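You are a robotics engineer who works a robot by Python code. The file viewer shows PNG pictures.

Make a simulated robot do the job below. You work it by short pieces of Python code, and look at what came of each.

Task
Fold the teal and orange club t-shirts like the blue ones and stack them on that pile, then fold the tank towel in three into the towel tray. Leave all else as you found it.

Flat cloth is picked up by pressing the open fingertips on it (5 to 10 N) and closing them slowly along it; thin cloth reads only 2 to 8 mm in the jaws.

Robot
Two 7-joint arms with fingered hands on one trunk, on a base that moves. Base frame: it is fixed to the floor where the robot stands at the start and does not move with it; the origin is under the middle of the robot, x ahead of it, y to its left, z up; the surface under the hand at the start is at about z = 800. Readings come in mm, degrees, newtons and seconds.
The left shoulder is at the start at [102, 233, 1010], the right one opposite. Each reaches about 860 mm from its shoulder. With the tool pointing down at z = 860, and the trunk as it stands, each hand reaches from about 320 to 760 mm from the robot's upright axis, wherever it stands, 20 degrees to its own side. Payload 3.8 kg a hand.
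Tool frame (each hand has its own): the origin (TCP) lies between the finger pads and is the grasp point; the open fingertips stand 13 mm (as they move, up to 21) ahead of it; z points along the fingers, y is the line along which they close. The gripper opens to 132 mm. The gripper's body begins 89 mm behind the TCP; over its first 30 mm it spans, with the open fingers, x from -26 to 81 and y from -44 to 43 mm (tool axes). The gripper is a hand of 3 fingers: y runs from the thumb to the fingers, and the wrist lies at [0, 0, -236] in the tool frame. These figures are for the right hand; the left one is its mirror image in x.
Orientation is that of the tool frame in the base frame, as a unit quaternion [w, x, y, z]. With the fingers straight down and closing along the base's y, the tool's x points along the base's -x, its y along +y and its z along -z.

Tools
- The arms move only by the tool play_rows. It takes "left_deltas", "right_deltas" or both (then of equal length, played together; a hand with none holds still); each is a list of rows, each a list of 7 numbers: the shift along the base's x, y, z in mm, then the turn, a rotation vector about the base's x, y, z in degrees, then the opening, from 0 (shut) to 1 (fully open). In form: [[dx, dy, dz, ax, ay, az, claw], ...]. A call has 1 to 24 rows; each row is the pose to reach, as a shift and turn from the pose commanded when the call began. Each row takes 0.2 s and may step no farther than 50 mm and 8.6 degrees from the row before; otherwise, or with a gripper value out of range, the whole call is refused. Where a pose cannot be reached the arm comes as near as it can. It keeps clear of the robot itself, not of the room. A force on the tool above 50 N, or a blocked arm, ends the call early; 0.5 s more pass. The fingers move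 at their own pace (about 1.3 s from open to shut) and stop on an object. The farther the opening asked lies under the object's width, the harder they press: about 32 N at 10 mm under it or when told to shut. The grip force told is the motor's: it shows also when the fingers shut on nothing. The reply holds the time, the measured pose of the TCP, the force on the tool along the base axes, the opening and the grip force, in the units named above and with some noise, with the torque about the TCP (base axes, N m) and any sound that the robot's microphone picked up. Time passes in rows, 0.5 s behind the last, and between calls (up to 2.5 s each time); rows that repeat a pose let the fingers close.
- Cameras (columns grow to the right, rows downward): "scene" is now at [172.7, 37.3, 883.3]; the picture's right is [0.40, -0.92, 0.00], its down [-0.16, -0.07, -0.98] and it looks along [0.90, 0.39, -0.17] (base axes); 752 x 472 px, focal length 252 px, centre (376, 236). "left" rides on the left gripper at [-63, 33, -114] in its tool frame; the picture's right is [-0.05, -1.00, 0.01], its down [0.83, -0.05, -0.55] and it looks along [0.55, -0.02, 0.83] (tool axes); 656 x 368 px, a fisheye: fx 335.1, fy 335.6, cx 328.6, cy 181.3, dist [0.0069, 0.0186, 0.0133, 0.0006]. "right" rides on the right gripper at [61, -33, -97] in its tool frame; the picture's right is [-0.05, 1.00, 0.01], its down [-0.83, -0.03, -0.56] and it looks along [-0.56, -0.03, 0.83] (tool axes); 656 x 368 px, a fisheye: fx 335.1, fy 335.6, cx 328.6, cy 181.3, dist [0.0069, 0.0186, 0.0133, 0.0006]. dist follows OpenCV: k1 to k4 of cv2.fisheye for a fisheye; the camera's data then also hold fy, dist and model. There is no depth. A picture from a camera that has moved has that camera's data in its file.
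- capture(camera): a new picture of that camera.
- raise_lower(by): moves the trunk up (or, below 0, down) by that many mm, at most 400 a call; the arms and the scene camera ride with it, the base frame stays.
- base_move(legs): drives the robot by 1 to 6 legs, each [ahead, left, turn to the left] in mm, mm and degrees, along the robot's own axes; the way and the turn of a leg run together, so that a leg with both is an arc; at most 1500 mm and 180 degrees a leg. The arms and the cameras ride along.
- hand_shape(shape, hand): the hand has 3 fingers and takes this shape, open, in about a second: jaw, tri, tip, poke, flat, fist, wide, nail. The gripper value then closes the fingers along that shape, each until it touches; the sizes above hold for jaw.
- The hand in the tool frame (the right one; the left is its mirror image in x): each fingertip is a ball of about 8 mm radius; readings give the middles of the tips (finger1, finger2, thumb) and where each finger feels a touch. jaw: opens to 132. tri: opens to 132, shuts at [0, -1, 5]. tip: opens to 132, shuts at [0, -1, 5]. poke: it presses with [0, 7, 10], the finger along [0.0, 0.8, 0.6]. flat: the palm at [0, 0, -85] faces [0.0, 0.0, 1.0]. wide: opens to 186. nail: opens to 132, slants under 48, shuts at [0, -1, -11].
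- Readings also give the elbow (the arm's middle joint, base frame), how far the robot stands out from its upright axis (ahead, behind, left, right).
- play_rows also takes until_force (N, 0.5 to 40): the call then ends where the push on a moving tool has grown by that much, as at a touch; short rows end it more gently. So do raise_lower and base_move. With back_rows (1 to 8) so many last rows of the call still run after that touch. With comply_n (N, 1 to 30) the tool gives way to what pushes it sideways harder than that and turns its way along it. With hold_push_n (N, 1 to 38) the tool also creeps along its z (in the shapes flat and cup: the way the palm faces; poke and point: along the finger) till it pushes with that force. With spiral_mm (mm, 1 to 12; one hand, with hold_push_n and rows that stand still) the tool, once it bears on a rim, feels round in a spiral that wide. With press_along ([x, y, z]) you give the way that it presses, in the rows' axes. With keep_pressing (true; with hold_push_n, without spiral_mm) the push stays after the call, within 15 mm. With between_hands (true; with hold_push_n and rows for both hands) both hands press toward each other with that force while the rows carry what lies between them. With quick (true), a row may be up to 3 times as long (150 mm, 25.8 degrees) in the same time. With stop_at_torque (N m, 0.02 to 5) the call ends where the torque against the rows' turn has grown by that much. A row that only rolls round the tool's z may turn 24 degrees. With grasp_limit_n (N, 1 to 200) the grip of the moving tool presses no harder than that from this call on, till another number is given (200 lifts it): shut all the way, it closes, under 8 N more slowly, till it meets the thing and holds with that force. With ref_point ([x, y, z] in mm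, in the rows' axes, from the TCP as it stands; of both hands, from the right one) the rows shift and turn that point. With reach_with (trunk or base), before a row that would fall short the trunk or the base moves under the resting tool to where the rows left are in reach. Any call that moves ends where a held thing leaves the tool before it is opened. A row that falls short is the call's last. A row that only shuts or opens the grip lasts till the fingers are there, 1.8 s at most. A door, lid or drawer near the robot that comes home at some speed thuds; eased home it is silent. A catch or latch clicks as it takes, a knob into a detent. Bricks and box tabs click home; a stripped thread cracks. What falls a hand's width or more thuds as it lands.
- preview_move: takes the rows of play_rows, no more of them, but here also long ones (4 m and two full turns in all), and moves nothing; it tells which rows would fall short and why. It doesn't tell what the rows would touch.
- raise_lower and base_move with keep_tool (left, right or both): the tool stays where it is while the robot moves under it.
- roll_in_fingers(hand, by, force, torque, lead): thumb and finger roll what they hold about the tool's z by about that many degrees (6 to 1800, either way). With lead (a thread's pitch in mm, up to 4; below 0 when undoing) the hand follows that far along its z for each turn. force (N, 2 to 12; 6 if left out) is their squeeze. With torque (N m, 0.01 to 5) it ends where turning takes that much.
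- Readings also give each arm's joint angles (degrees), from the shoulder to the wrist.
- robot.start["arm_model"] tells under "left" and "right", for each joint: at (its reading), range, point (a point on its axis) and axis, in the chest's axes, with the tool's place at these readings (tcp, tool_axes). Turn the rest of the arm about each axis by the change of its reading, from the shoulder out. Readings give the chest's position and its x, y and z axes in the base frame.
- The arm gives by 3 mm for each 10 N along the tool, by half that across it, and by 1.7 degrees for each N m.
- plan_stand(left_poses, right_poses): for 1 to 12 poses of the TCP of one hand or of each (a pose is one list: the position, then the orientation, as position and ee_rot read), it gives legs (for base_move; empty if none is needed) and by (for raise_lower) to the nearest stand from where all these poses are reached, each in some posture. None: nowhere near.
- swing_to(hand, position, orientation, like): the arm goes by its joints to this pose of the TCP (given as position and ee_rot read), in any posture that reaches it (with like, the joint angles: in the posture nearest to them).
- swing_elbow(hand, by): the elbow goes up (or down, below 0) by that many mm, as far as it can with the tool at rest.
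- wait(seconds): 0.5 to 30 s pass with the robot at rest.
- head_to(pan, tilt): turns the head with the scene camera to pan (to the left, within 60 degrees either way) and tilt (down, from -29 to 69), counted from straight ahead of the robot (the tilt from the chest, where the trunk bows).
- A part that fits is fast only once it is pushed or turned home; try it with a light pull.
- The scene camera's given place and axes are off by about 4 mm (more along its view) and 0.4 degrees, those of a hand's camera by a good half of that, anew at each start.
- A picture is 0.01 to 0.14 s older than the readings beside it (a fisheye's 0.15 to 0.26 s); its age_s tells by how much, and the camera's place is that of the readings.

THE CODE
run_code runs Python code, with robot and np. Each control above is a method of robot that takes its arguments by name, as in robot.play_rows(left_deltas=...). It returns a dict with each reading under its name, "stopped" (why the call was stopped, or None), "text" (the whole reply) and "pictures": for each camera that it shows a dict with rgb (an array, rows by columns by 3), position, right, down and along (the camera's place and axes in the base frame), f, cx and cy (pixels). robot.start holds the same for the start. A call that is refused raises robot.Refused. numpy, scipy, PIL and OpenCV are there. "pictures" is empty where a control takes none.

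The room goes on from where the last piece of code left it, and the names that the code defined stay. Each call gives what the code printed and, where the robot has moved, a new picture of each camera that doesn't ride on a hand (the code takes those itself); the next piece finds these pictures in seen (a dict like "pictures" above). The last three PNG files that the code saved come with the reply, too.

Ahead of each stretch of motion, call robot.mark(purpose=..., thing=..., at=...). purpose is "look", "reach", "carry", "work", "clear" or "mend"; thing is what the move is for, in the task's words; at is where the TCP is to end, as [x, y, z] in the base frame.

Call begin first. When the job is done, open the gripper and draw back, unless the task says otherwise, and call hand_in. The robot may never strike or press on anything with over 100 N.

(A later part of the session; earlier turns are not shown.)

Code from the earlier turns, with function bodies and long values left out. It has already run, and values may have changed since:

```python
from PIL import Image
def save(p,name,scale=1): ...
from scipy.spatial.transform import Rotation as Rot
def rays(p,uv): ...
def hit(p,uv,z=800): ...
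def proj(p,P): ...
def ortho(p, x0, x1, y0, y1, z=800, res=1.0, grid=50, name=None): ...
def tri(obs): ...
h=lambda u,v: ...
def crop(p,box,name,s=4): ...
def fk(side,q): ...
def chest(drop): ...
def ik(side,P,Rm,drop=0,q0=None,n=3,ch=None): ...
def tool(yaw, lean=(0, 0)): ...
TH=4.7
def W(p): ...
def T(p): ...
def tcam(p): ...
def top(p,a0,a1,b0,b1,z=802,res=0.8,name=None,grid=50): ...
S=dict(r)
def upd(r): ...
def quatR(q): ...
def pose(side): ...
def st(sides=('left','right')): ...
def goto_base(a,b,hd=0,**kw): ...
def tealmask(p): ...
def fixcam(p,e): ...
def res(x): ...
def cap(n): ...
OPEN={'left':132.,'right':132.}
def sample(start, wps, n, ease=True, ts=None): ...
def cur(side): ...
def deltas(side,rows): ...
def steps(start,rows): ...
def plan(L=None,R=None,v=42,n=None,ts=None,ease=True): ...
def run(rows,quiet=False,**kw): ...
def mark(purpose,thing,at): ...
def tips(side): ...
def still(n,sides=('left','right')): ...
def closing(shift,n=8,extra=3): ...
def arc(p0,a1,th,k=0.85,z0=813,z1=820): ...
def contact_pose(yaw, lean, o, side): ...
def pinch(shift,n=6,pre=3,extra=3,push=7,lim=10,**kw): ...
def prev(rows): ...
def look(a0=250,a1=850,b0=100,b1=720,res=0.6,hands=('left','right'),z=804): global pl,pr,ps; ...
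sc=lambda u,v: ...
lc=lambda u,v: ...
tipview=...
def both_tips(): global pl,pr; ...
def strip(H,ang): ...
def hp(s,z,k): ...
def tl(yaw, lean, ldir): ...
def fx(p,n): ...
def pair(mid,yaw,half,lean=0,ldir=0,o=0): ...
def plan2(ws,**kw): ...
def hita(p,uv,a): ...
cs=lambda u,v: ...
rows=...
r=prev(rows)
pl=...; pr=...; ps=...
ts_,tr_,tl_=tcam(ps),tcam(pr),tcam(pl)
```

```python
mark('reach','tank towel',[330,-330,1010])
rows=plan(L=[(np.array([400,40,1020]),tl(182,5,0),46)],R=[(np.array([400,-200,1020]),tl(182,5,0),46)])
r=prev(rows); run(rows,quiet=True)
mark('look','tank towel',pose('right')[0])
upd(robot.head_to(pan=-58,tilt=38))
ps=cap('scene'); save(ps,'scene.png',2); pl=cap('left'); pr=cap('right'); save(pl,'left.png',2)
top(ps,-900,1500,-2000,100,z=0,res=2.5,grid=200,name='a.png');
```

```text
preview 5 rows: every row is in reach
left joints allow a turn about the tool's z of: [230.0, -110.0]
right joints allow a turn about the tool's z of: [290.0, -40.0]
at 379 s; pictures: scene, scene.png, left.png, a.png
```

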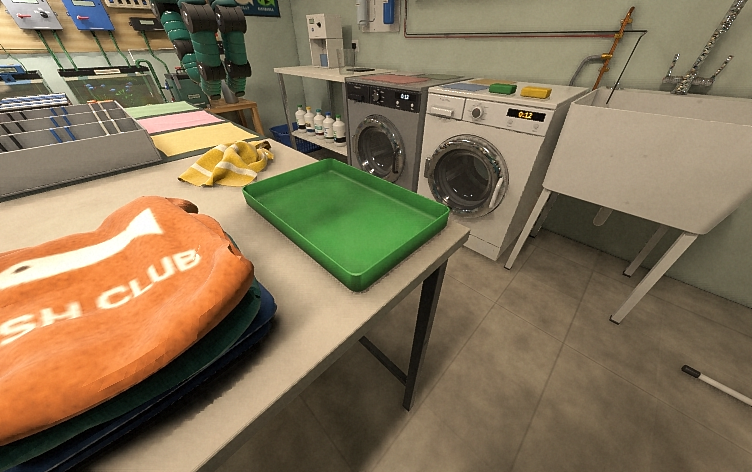

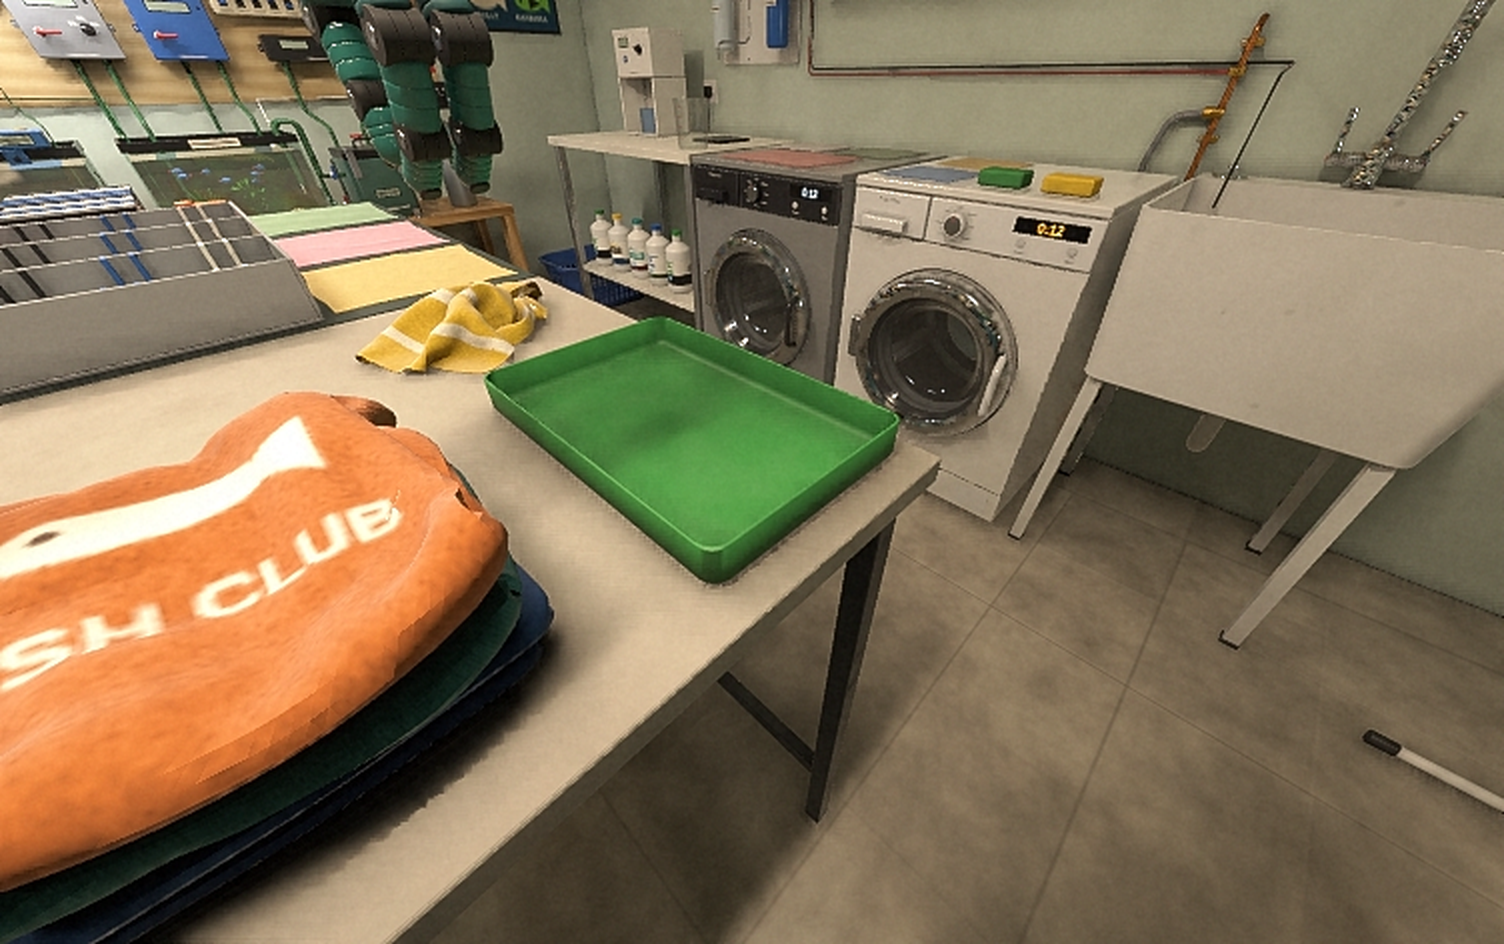

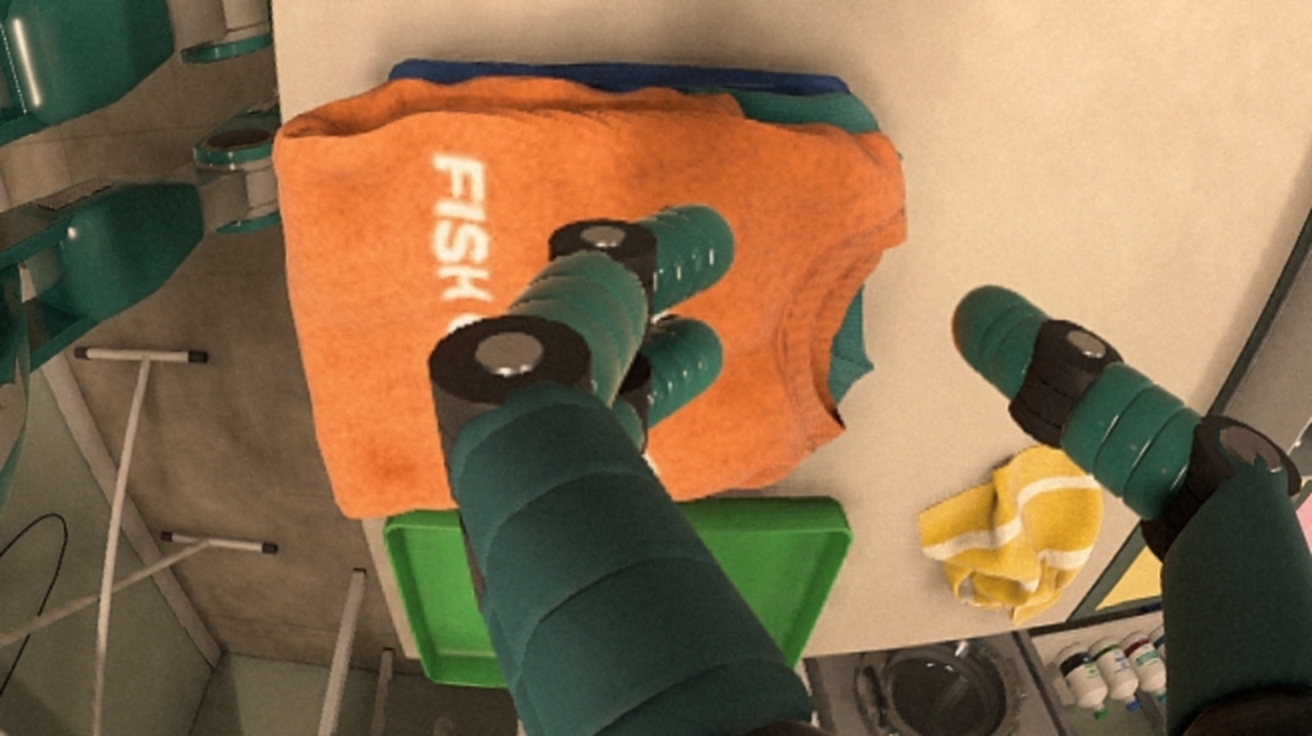

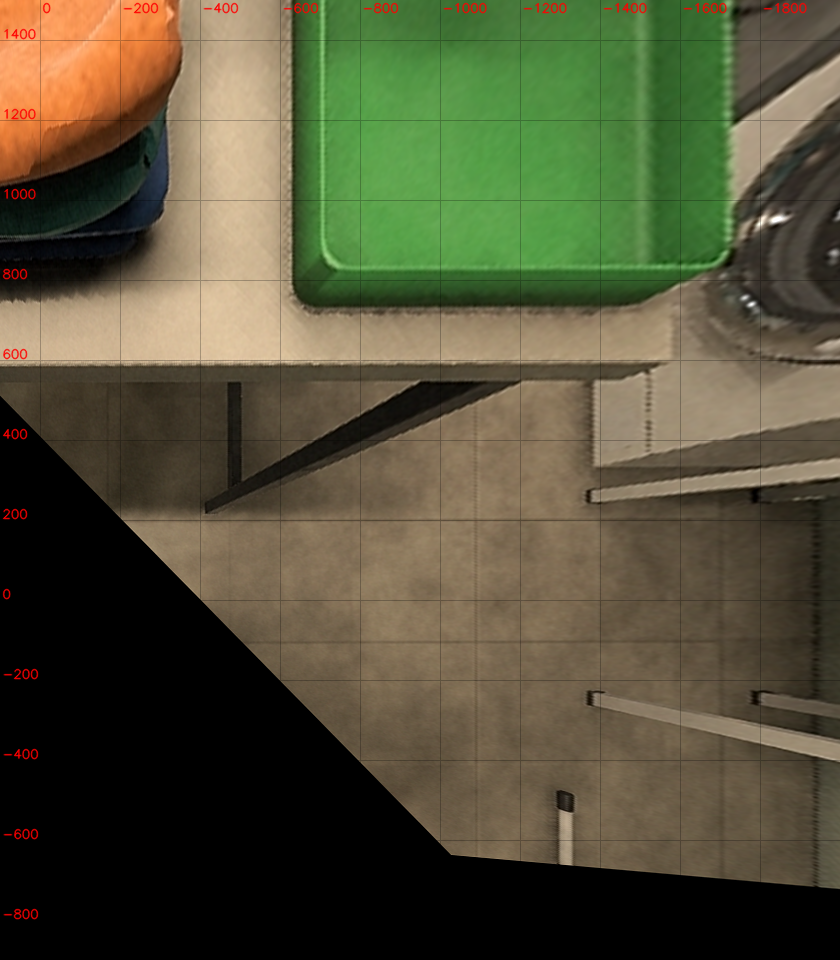

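```python
tl_=tcam(pl); tr_=tcam(pr); ts_=tcam(ps)
for uv in [(78,353),(205,356),(165,536),(275,548),(360,570),(389,650)]: print(uv,np.round(hit(tl_,h(*uv),10)[0]))
save(pr,'right.png',2)
Image.fromarray(np.hstack([top(pl,-1400,600,-1800,400,z=0,res=3,grid=200),top(pr,-1400,600,-1800,400,z=0,res=3,grid=200)])).save('a.png')
print('tray',[np.round(hit(ts_,h(*uv),836)[0]) for uv in [(487,378),(660,319),(900,420),(712,550)]],'table corner',np.round(hit(ts_,h(940,462),802)[0]))
print(S['stands out'], S['robot x, y, heading'])
```

```text
(78, 353) [-850. -662.   10.]
(205, 356) [-474. -659.   10.]
(165, 536) [ -843. -1283.    10.]
(275, 548) [ -475. -1281.    10.]
(360, 570) [ -237. -1344.    10.]
(389, 650) [ -237. -1754.    10.]
tray [array([ 531., -227.,  836.]), array([ 533., -423.,  836.]), array([ 227., -426.,  836.]), array([ 229., -229.,  836.])] table corner [ 194. -444.  802.]
[570.0, 280.0, 400.0, 470.0] [-99.8, -41.4, 5.3]
at 379 s; pictures: right.png, a.png
```

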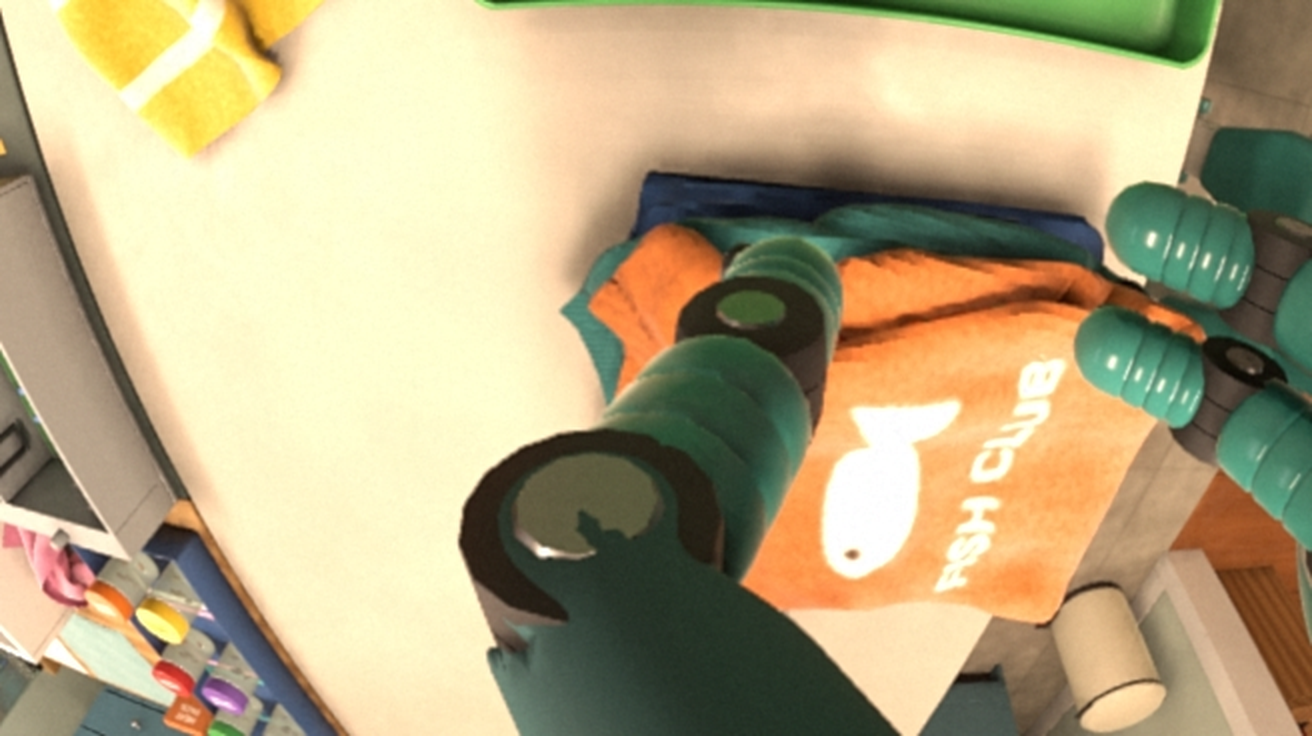

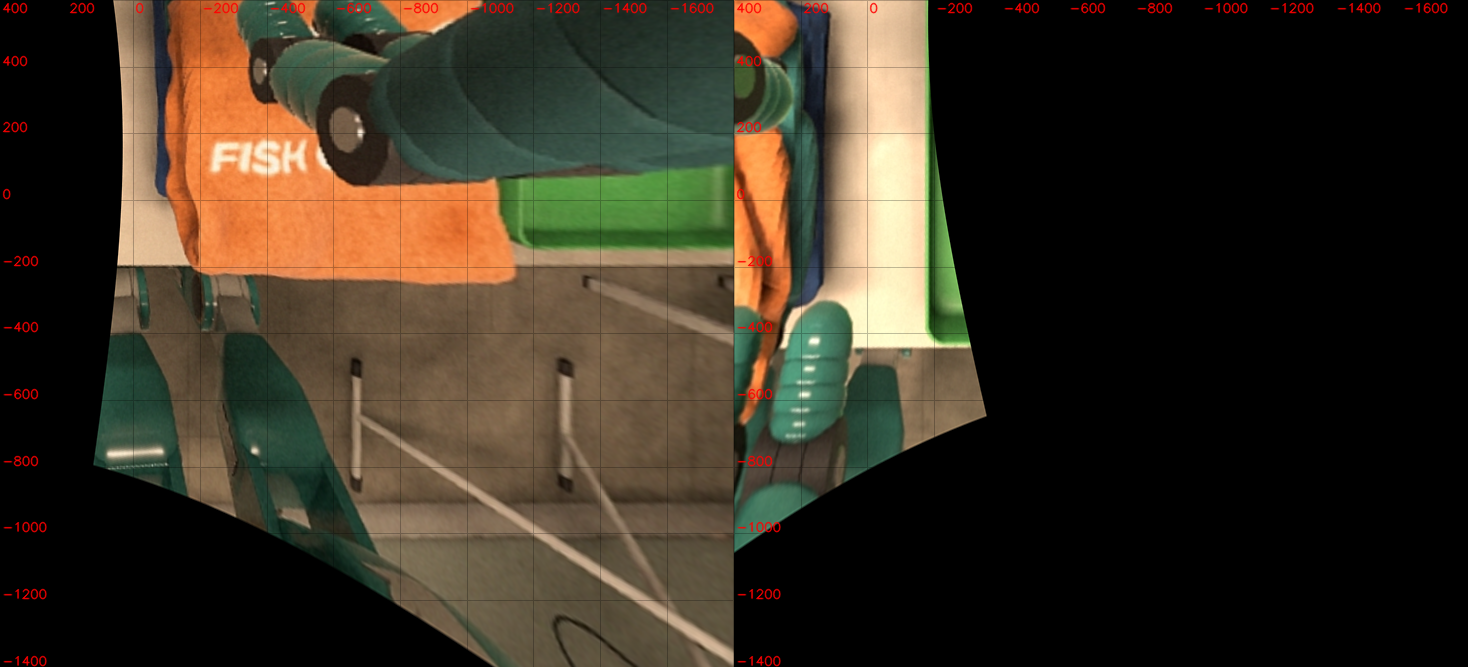

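```python
def goto_path(pts,**kw):
    x,y,h0=S['robot x, y, heading']; legs=[]; p=np.array([x,y])
    for a,b,hd in pts:
        tgt=W([a,b,0])[:2]; dh=TH+hd-h0; m=np.radians(h0+dh/2); d=tgt-p
        k=1 if abs(dh)<1e-3 else np.radians(dh/2)/np.sin(np.radians(dh/2))
        legs.append([float(k*(d[0]*np.cos(m)+d[1]*np.sin(m))),float(k*(-d[0]*np.sin(m)+d[1]*np.cos(m))),float(dh)]); p=tgt; h0+=dh
    print(np.round(legs)); return upd(robot.base_move(legs=legs,**kw))
mark('reach','tank towel',[740,-230,1020])
r=goto_path([(-95,-470,10),(170,-770,80),(640,-720,90)])
print(r['stopped'], r['text'][:300]); st()
upd(robot.head_to(pan=-5,tilt=42))
ps=cap('scene'); save(ps,'scene.png',2); pl=cap('left'); pr=cap('right'); save(pl,'left.png',2); save(pr,'right.png',2)
```

```text
[[ -33. -436.    9.]
 [ -26. -425.   70.]
 [  91. -464.   10.]]
None time: 390.9
left_position: [576.2, -165.1, 1019.9]
left_ee_rot: [-0.043, 0.997, 0.063, -0.003]
left_wrist_force: [0.2, -0.1, 0.6]
left_ft_torque: [0.04, -0.01, 0.05]
left_opening: 44.5
left_gripper_force: 0.0
left_shape: jaw
left_fingertips: [[-12.4, 31.8, 5.3], [11.4, 29.3, 6.2], [0.3, -31.7, 4.2]]
t 390.9 stopped None base [698.0, -659.1, 96.2]
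left [ 560.7 -211.8 1019.9] yaw -87.5 z [-0.    0.09 -1.  ] F [ 0.2 -0.1  0.6] open 44.5 grip 0.0 q [103, 44, -82, 88, -82, 84, 66]
right [ 799.9 -207.8 1020.1] yaw -87.2 z [-0.    0.09 -1.  ] F [ 1.  -0.5  0.9] open 44.8 grip 0.1 q [84, 53, -57, 94, 86, -99, -123]
at 392 s; pictures: scene, scene.png, left.png, right.png
```

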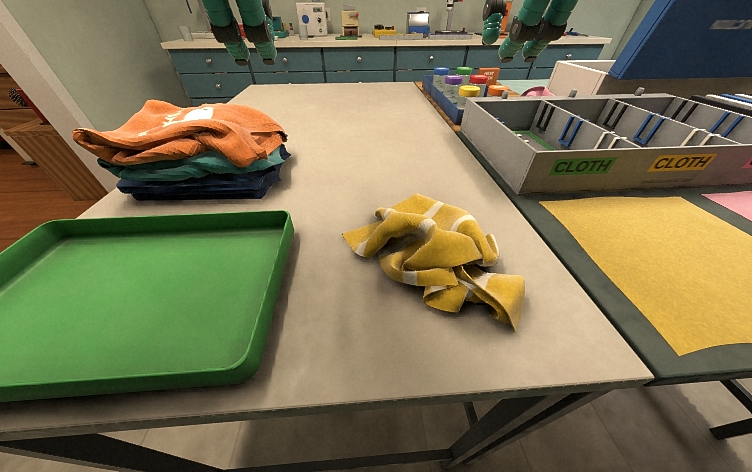

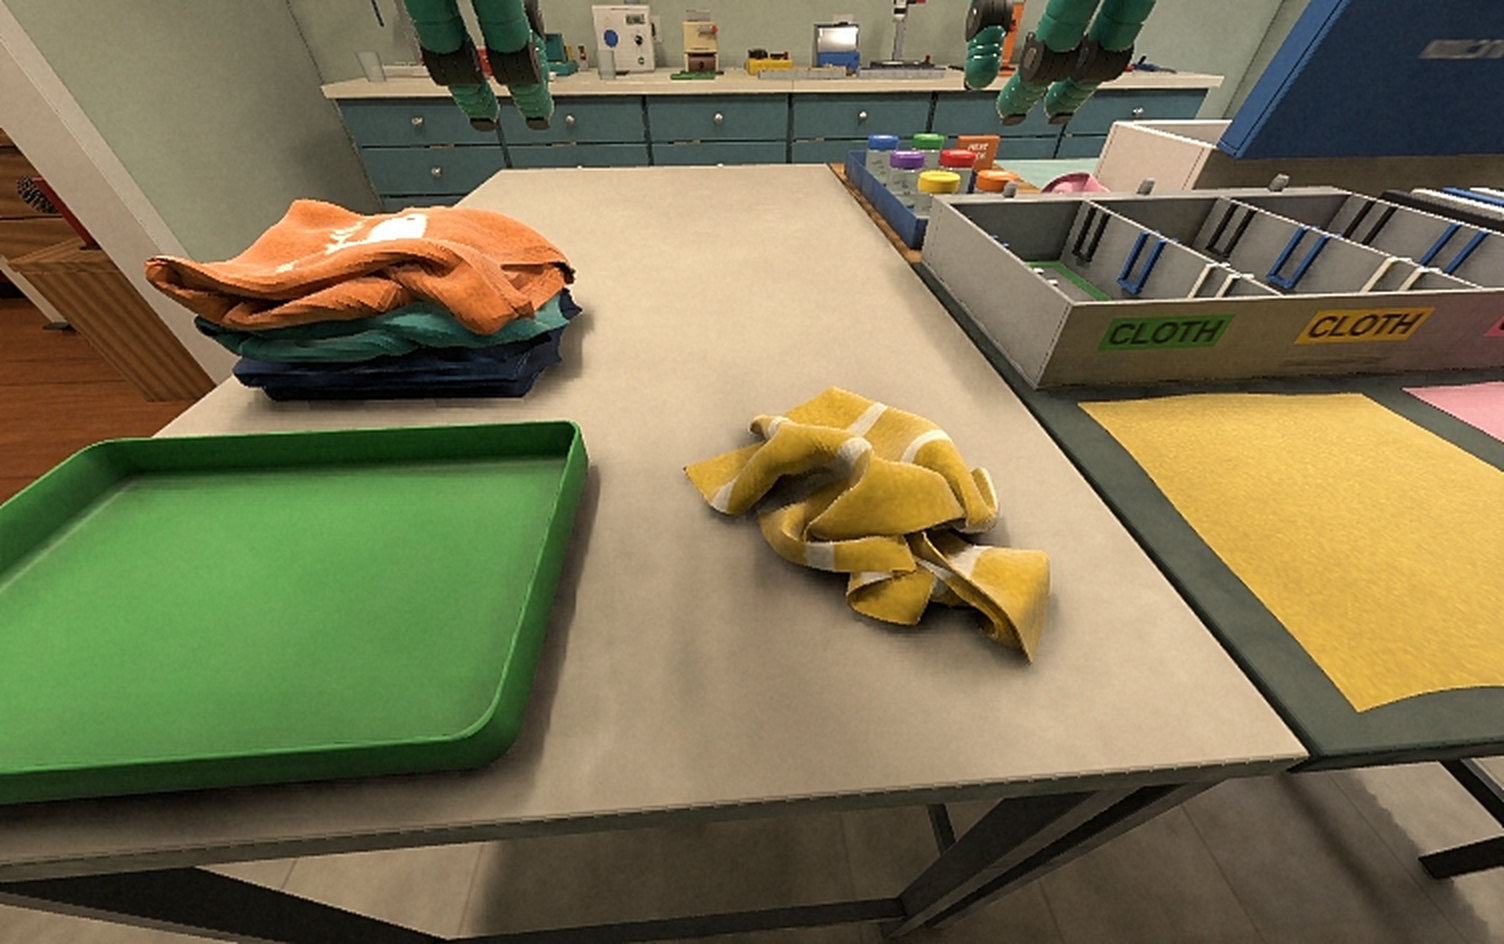

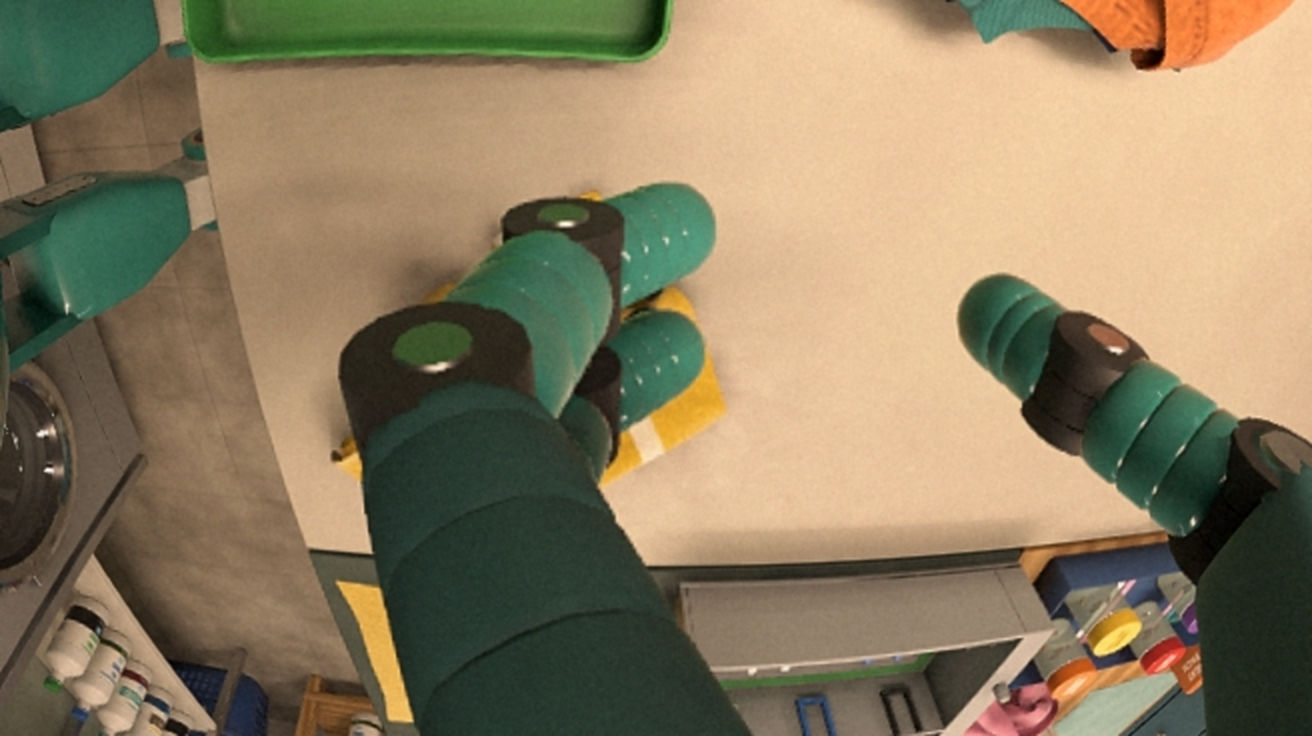

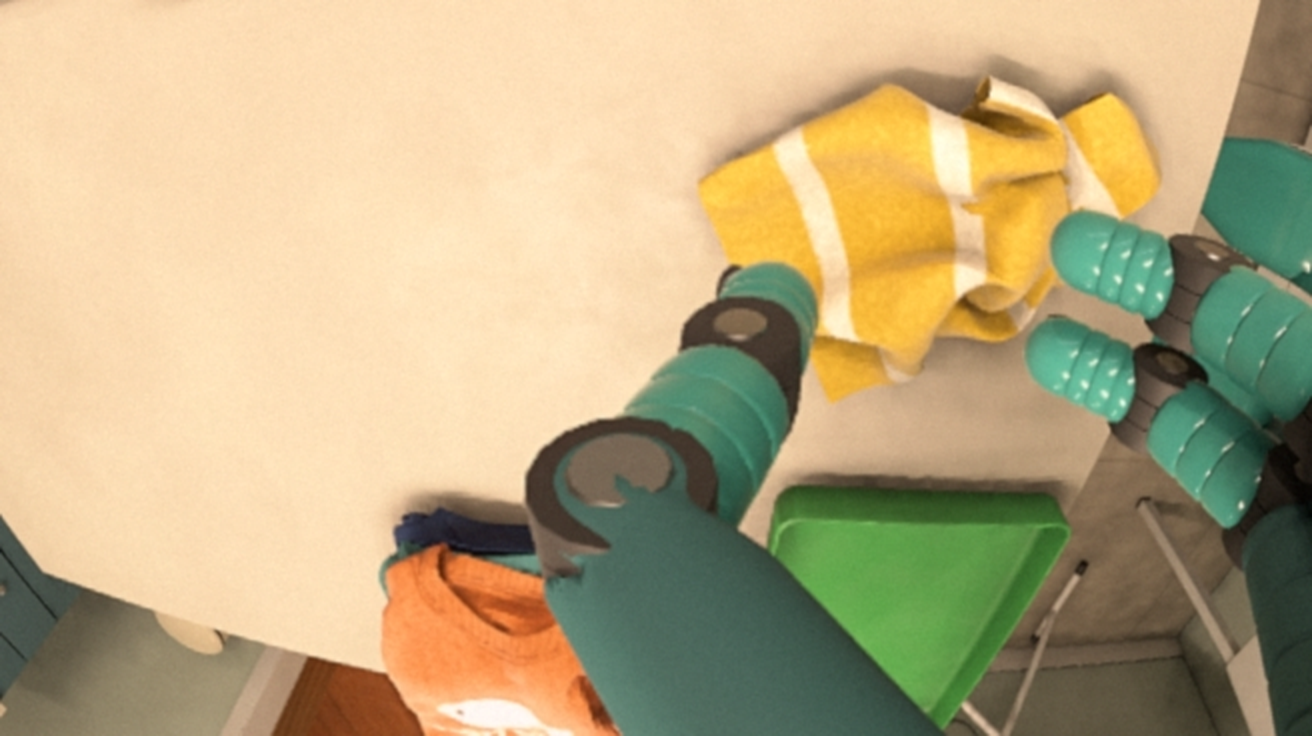

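```python
TH=94.7; RT=Rot.from_euler('z',TH,degrees=True).as_matrix()
print('base',T(np.r_[S['robot x, y, heading'][:2],0]))
ts_,tl_,tr_=tcam(ps),tcam(pl),tcam(pr)
print('cornerL',tri([(ts_,h(684,468)),(tr_,h(834,401))]),'cornerR',tri([(ts_,h(835,388)),(tr_,h(699,185))]))
print('near tip',tri([(ts_,h(1031,662)),(tl_,h(333,457))]))
print('tray far right',tri([(ts_,h(577,424)),(tr_,h(776,522))]),tri([(ts_,h(577,424)),(tl_,h(660,52))]),'near right',tri([(ts_,h(484,726)),(tr_,h(1067,530))]))
Image.fromarray(np.hstack([top(ps,-460,-100,-880,-560,z=812,res=0.5),top(pr,-460,-100,-880,-560,z=812,res=0.5)])).save('a.png')
top(ps,-480,100,-600,-170,z=830,res=0.6,name='b.png'); crop(ps,(330,180,540,340),'c.png',6)
```

```text
base [-714.14366901 -641.24037616    0.        ]
cornerL (array([-248.1, -618.6,  805.8]), [2.9, 2.9]) cornerR (array([-160.9, -744.3,  809.2]), [5.0, 5.0])
near tip (array([-403.6, -789.7,  809. ]), [0.0, 0.0])
tray far right (array([-222.7, -543.3,  831.3]), [0.0, 0.0]) (array([-226. , -543.1,  832.9]), [1.4, 1.4]) near right (array([-427.2, -546.6,  836.7]), [0.1, 0.1])
at 392 s; pictures: a.png, b.png, c.png
```

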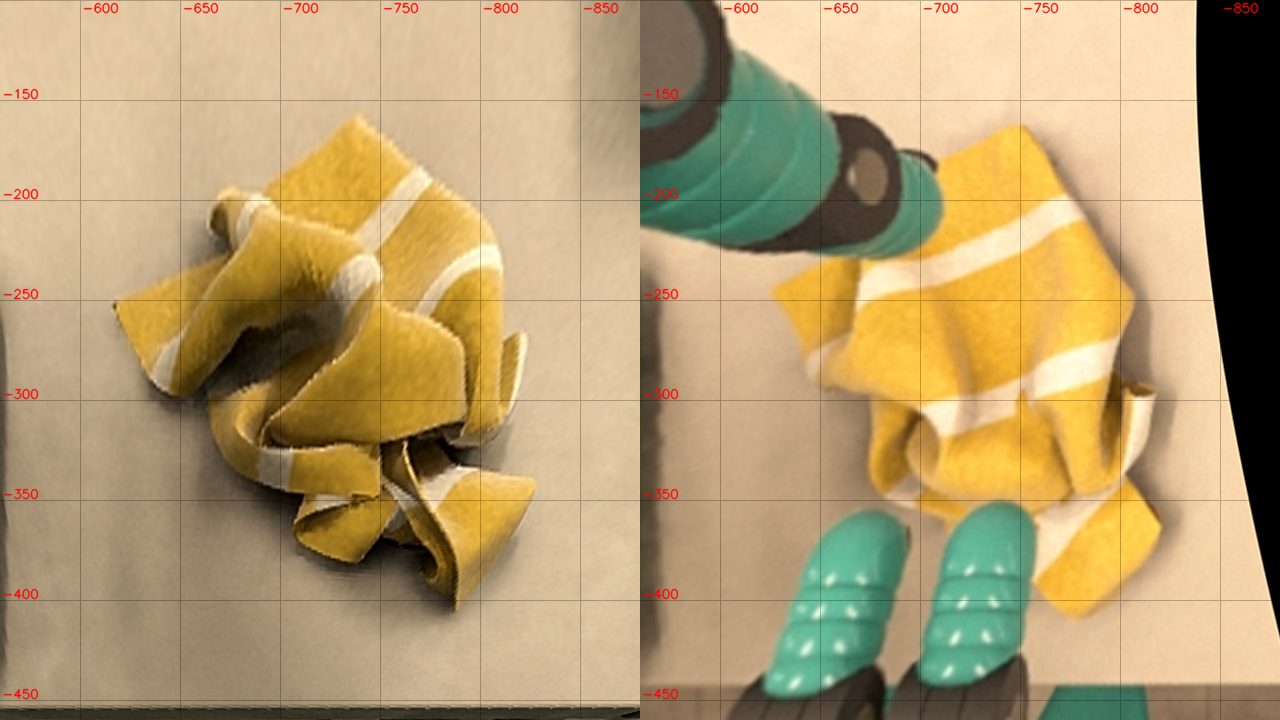

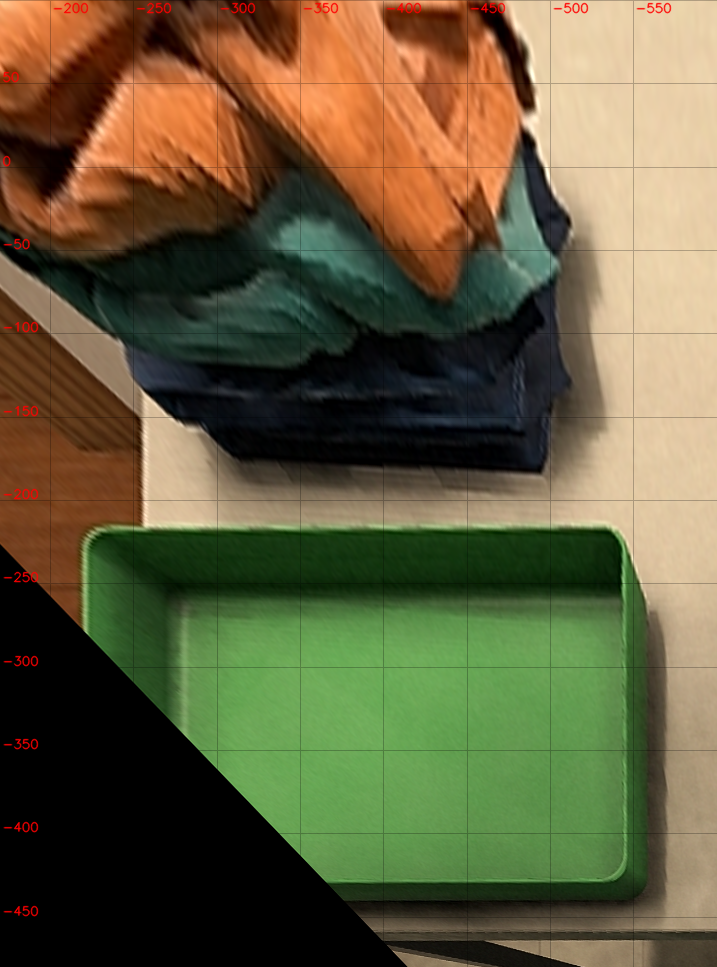

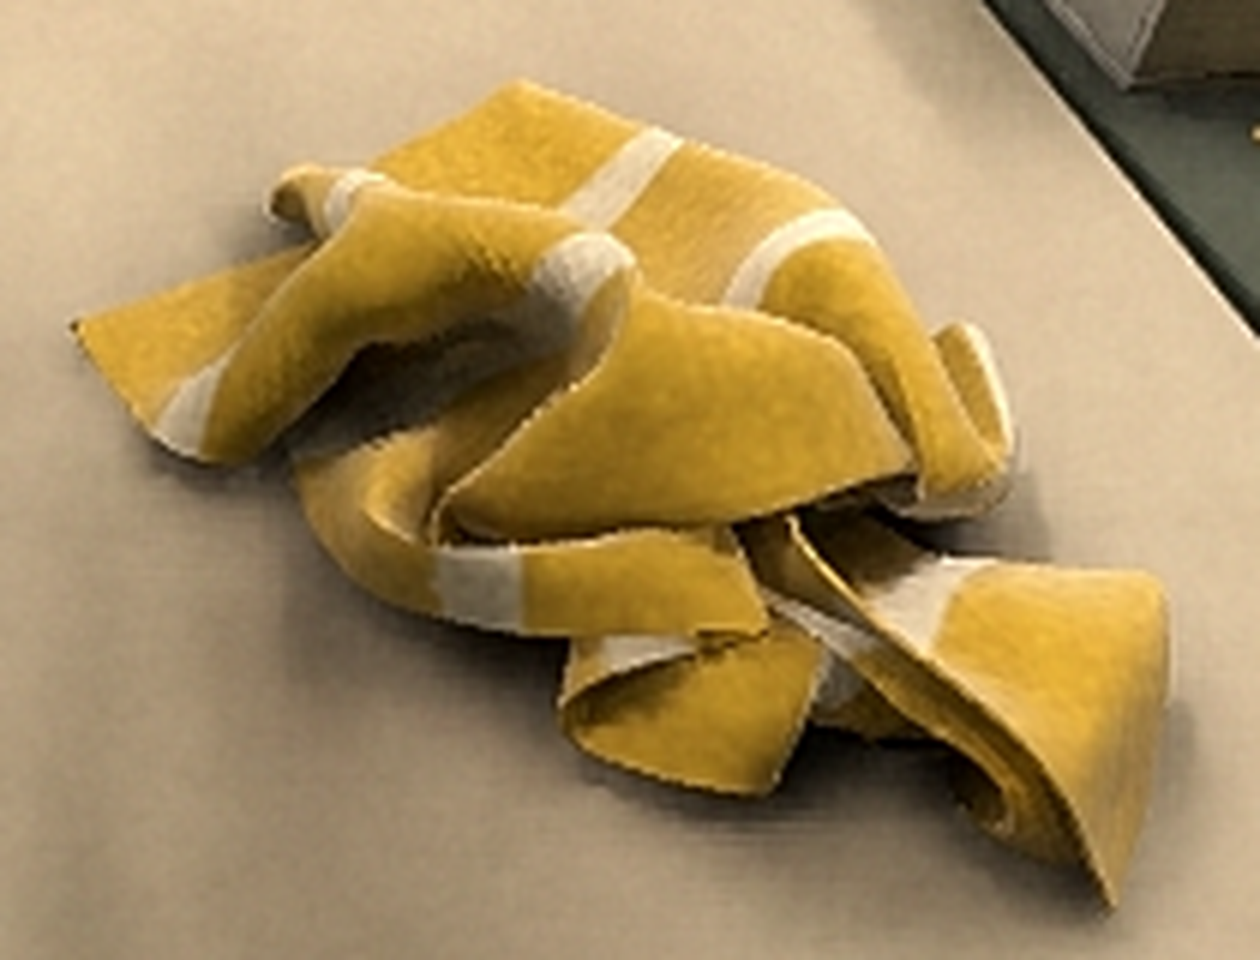

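```python
mark('reach','tank towel',[-256,-640,820])
rows=plan(L=[(np.array([-245,-620,915]),tl(197,0,0),38),(np.array([-254,-638,868]),tl(203,0,0),36)],v=30)
r=prev(rows)
if 'every row is in reach' in r['text']:
    run(rows); pl=cap('left'); save(pl,'left.png',2); Image.fromarray(tipview('left',pl,None,z=806)).save('a.png'); ps=cap('scene'); crop(ps,(300,150,540,340),'c.png',5)
```

```text
preview 8 rows: every row is in reach
left joints allow a turn about the tool's z of: [260.0, -80.0]
t 394.3 stopped None base [697.6, -659.2, 96.1]
left [-254.3 -638.7  867.8] yaw -157.0 z [-0.01 -0.   -1.  ] F [0.2 0.4 1. ] open 36.8 grip 0.0 q [93, 28, -88, 82, -89, 74, 95]
at 394 s; pictures: scene, left.png, a.png, c.png
```

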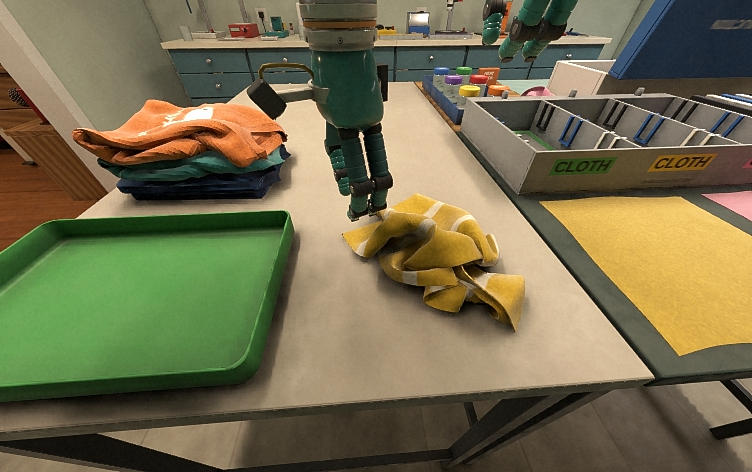

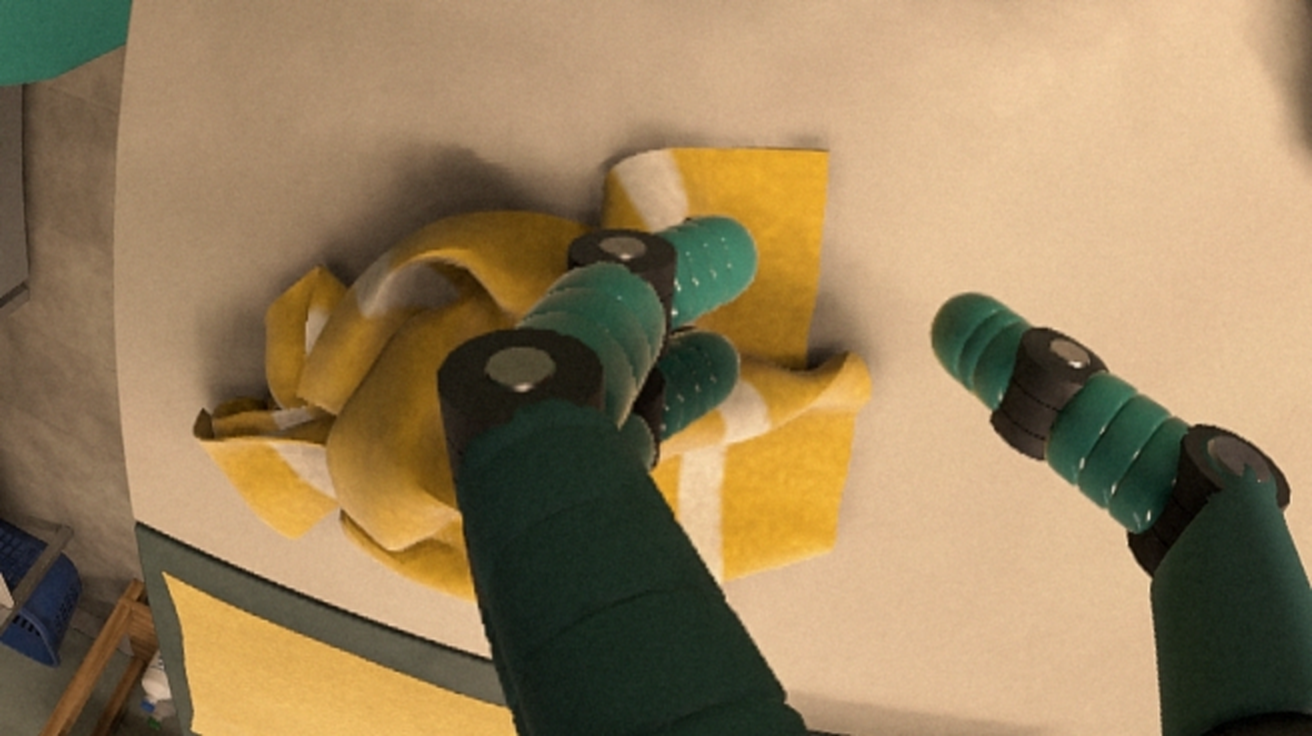

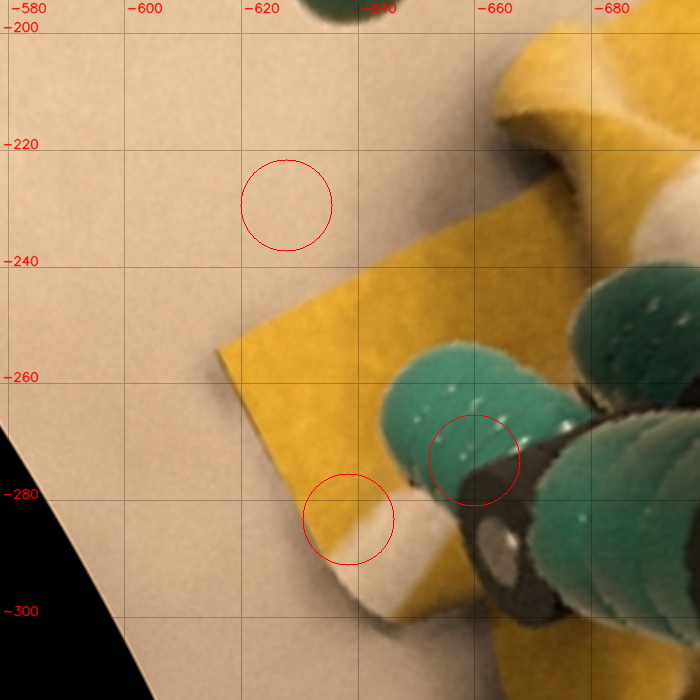

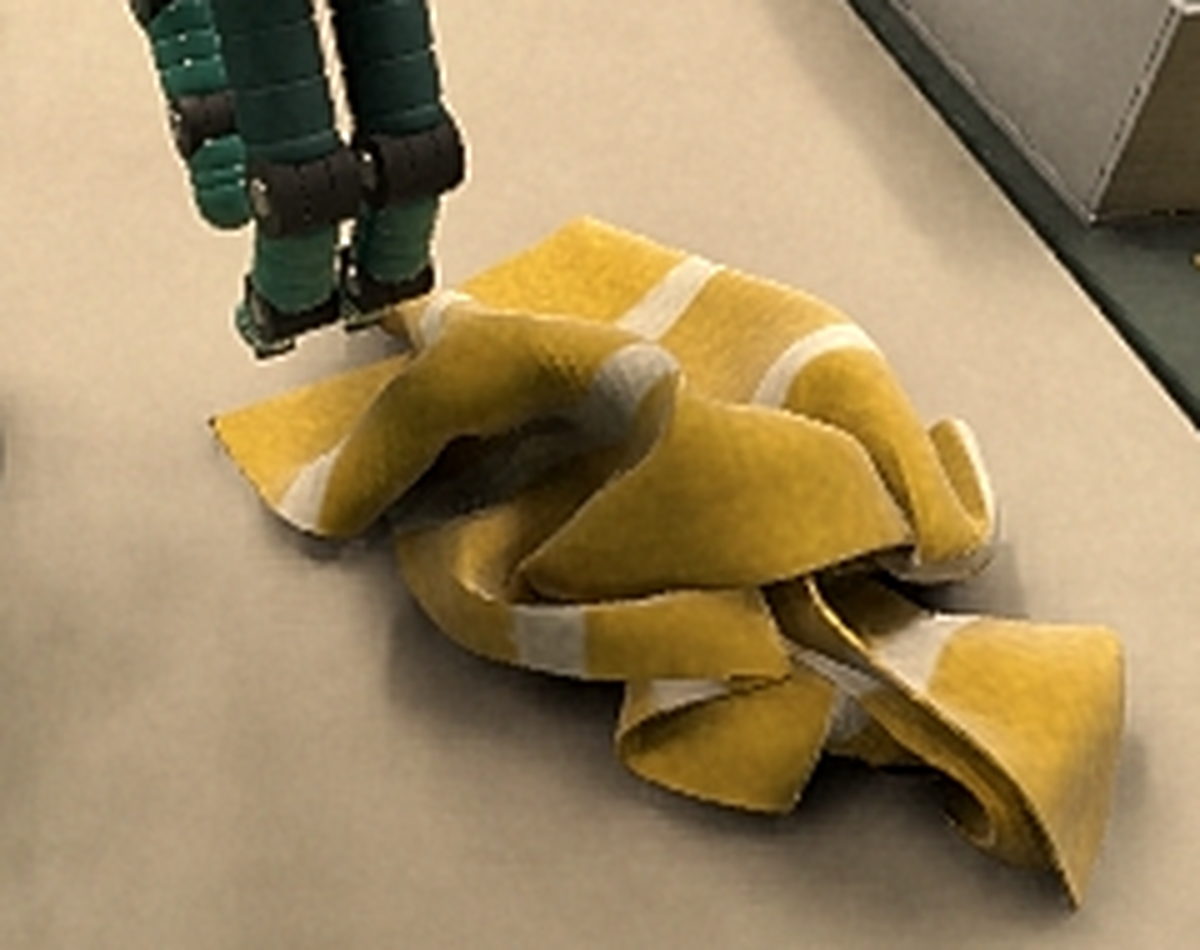

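```python
run(plan(L=[(np.array([-257,-641,818]),tl(207,0,0),33)],n=4),quiet=True)
pinch({'left':[-4,-2,0]},n=7,pre=3,extra=2,push=7,lim=15)
pl=cap('left'); save(pl,'left.png',2)
```

```text
left joints allow a turn about the tool's z of: [270.0, -70.0]
left joints allow a turn about the tool's z of: [270.0, -70.0]
stopped in row 10 (left hand): the held thing left the tool; the commanded pose is now the measured one
t 398.8 stopped stopped in row 10 (left hand): the held thing left the tool; the commanded pose is now the measured one base [697.6, -659.2, 96.1]
left [-260.4 -642.4  813.5] yaw -153.0 z [ 0.  0. -1.] F [-0.6  1.1  7.8] open 0.0 grip 0.1 q [89, 24, -91, 79, -93, 70, 99]
left [[-11.7, 5.2, 5.0], [12.5, 5.1, 4.6], [-0.4, -5.6, 3.1]]
at 399 s; pictures: scene, left.png
```

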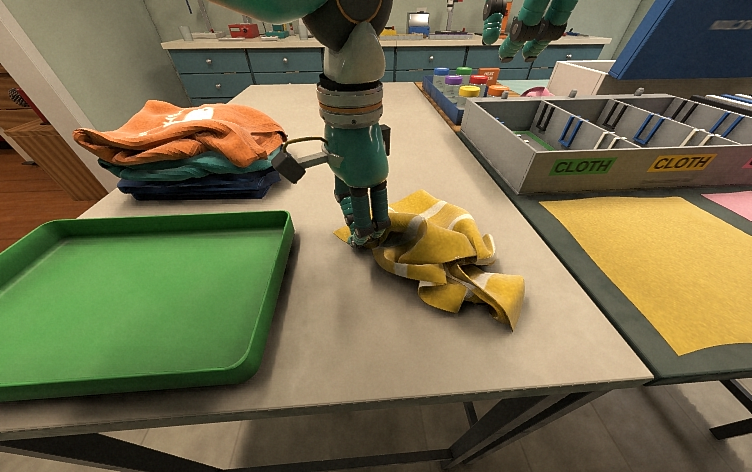

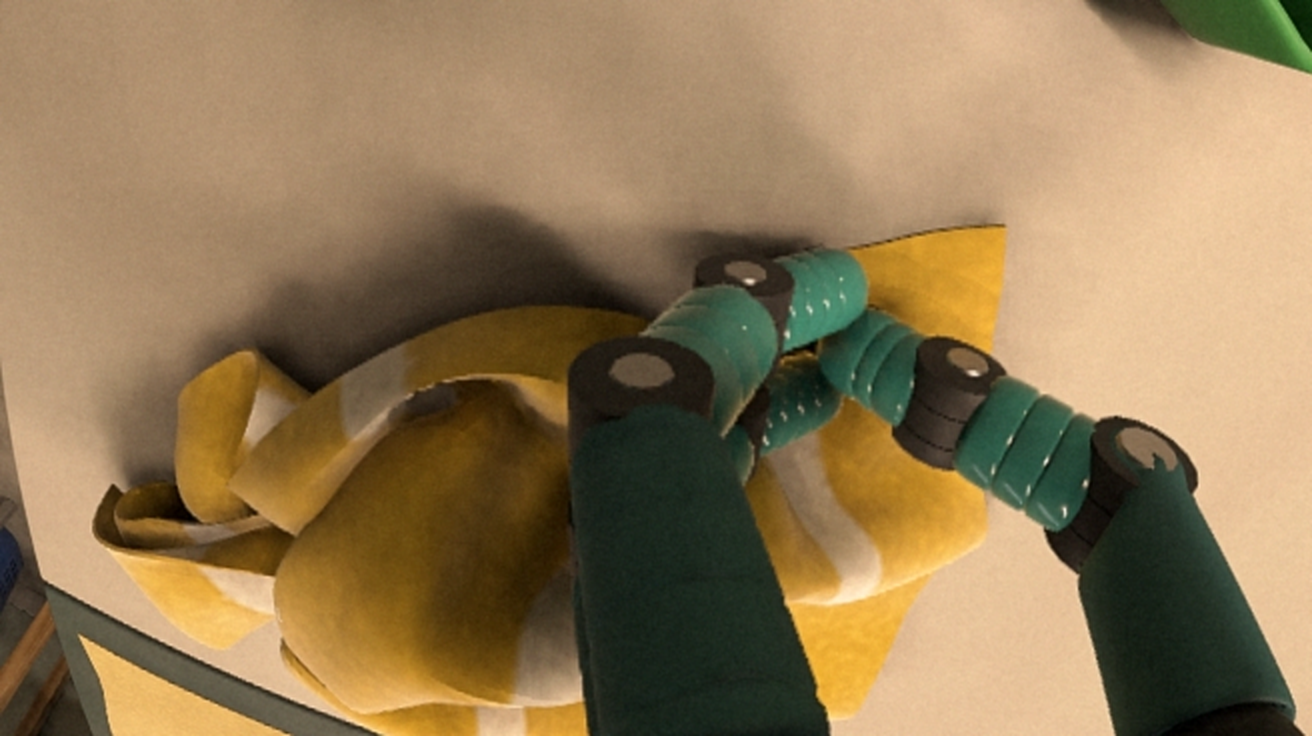

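```python
mark('mend','tank towel',[-246,-636,845])
OPEN['left']=0
p,Rm,_=cur('left')
run(plan(L=[(p+[0,0,14],Rm,8),(np.array([-247,-636,848]),tl(207,0,0),34)],n=5))
pl=cap('left'); save(pl,'left.png',2); Image.fromarray(tipview('left',pl,None,z=804)).save('a.png'); ps=cap('scene'); crop(ps,(300,150,540,340),'c.png',5)
```

```text
left joints allow a turn about the tool's z of: [260.0, -70.0]
t 400.2 stopped None base [697.6, -659.2, 96.1]
left [-246.9 -635.5  845.3] yaw -153.0 z [-0.  0. -1.] F [0.  0.6 0.4] open 34.6 grip 0.0 q [91, 26, -89, 79, -90, 73, 97]
at 400 s; pictures: scene, left.png, a.png, c.png
```

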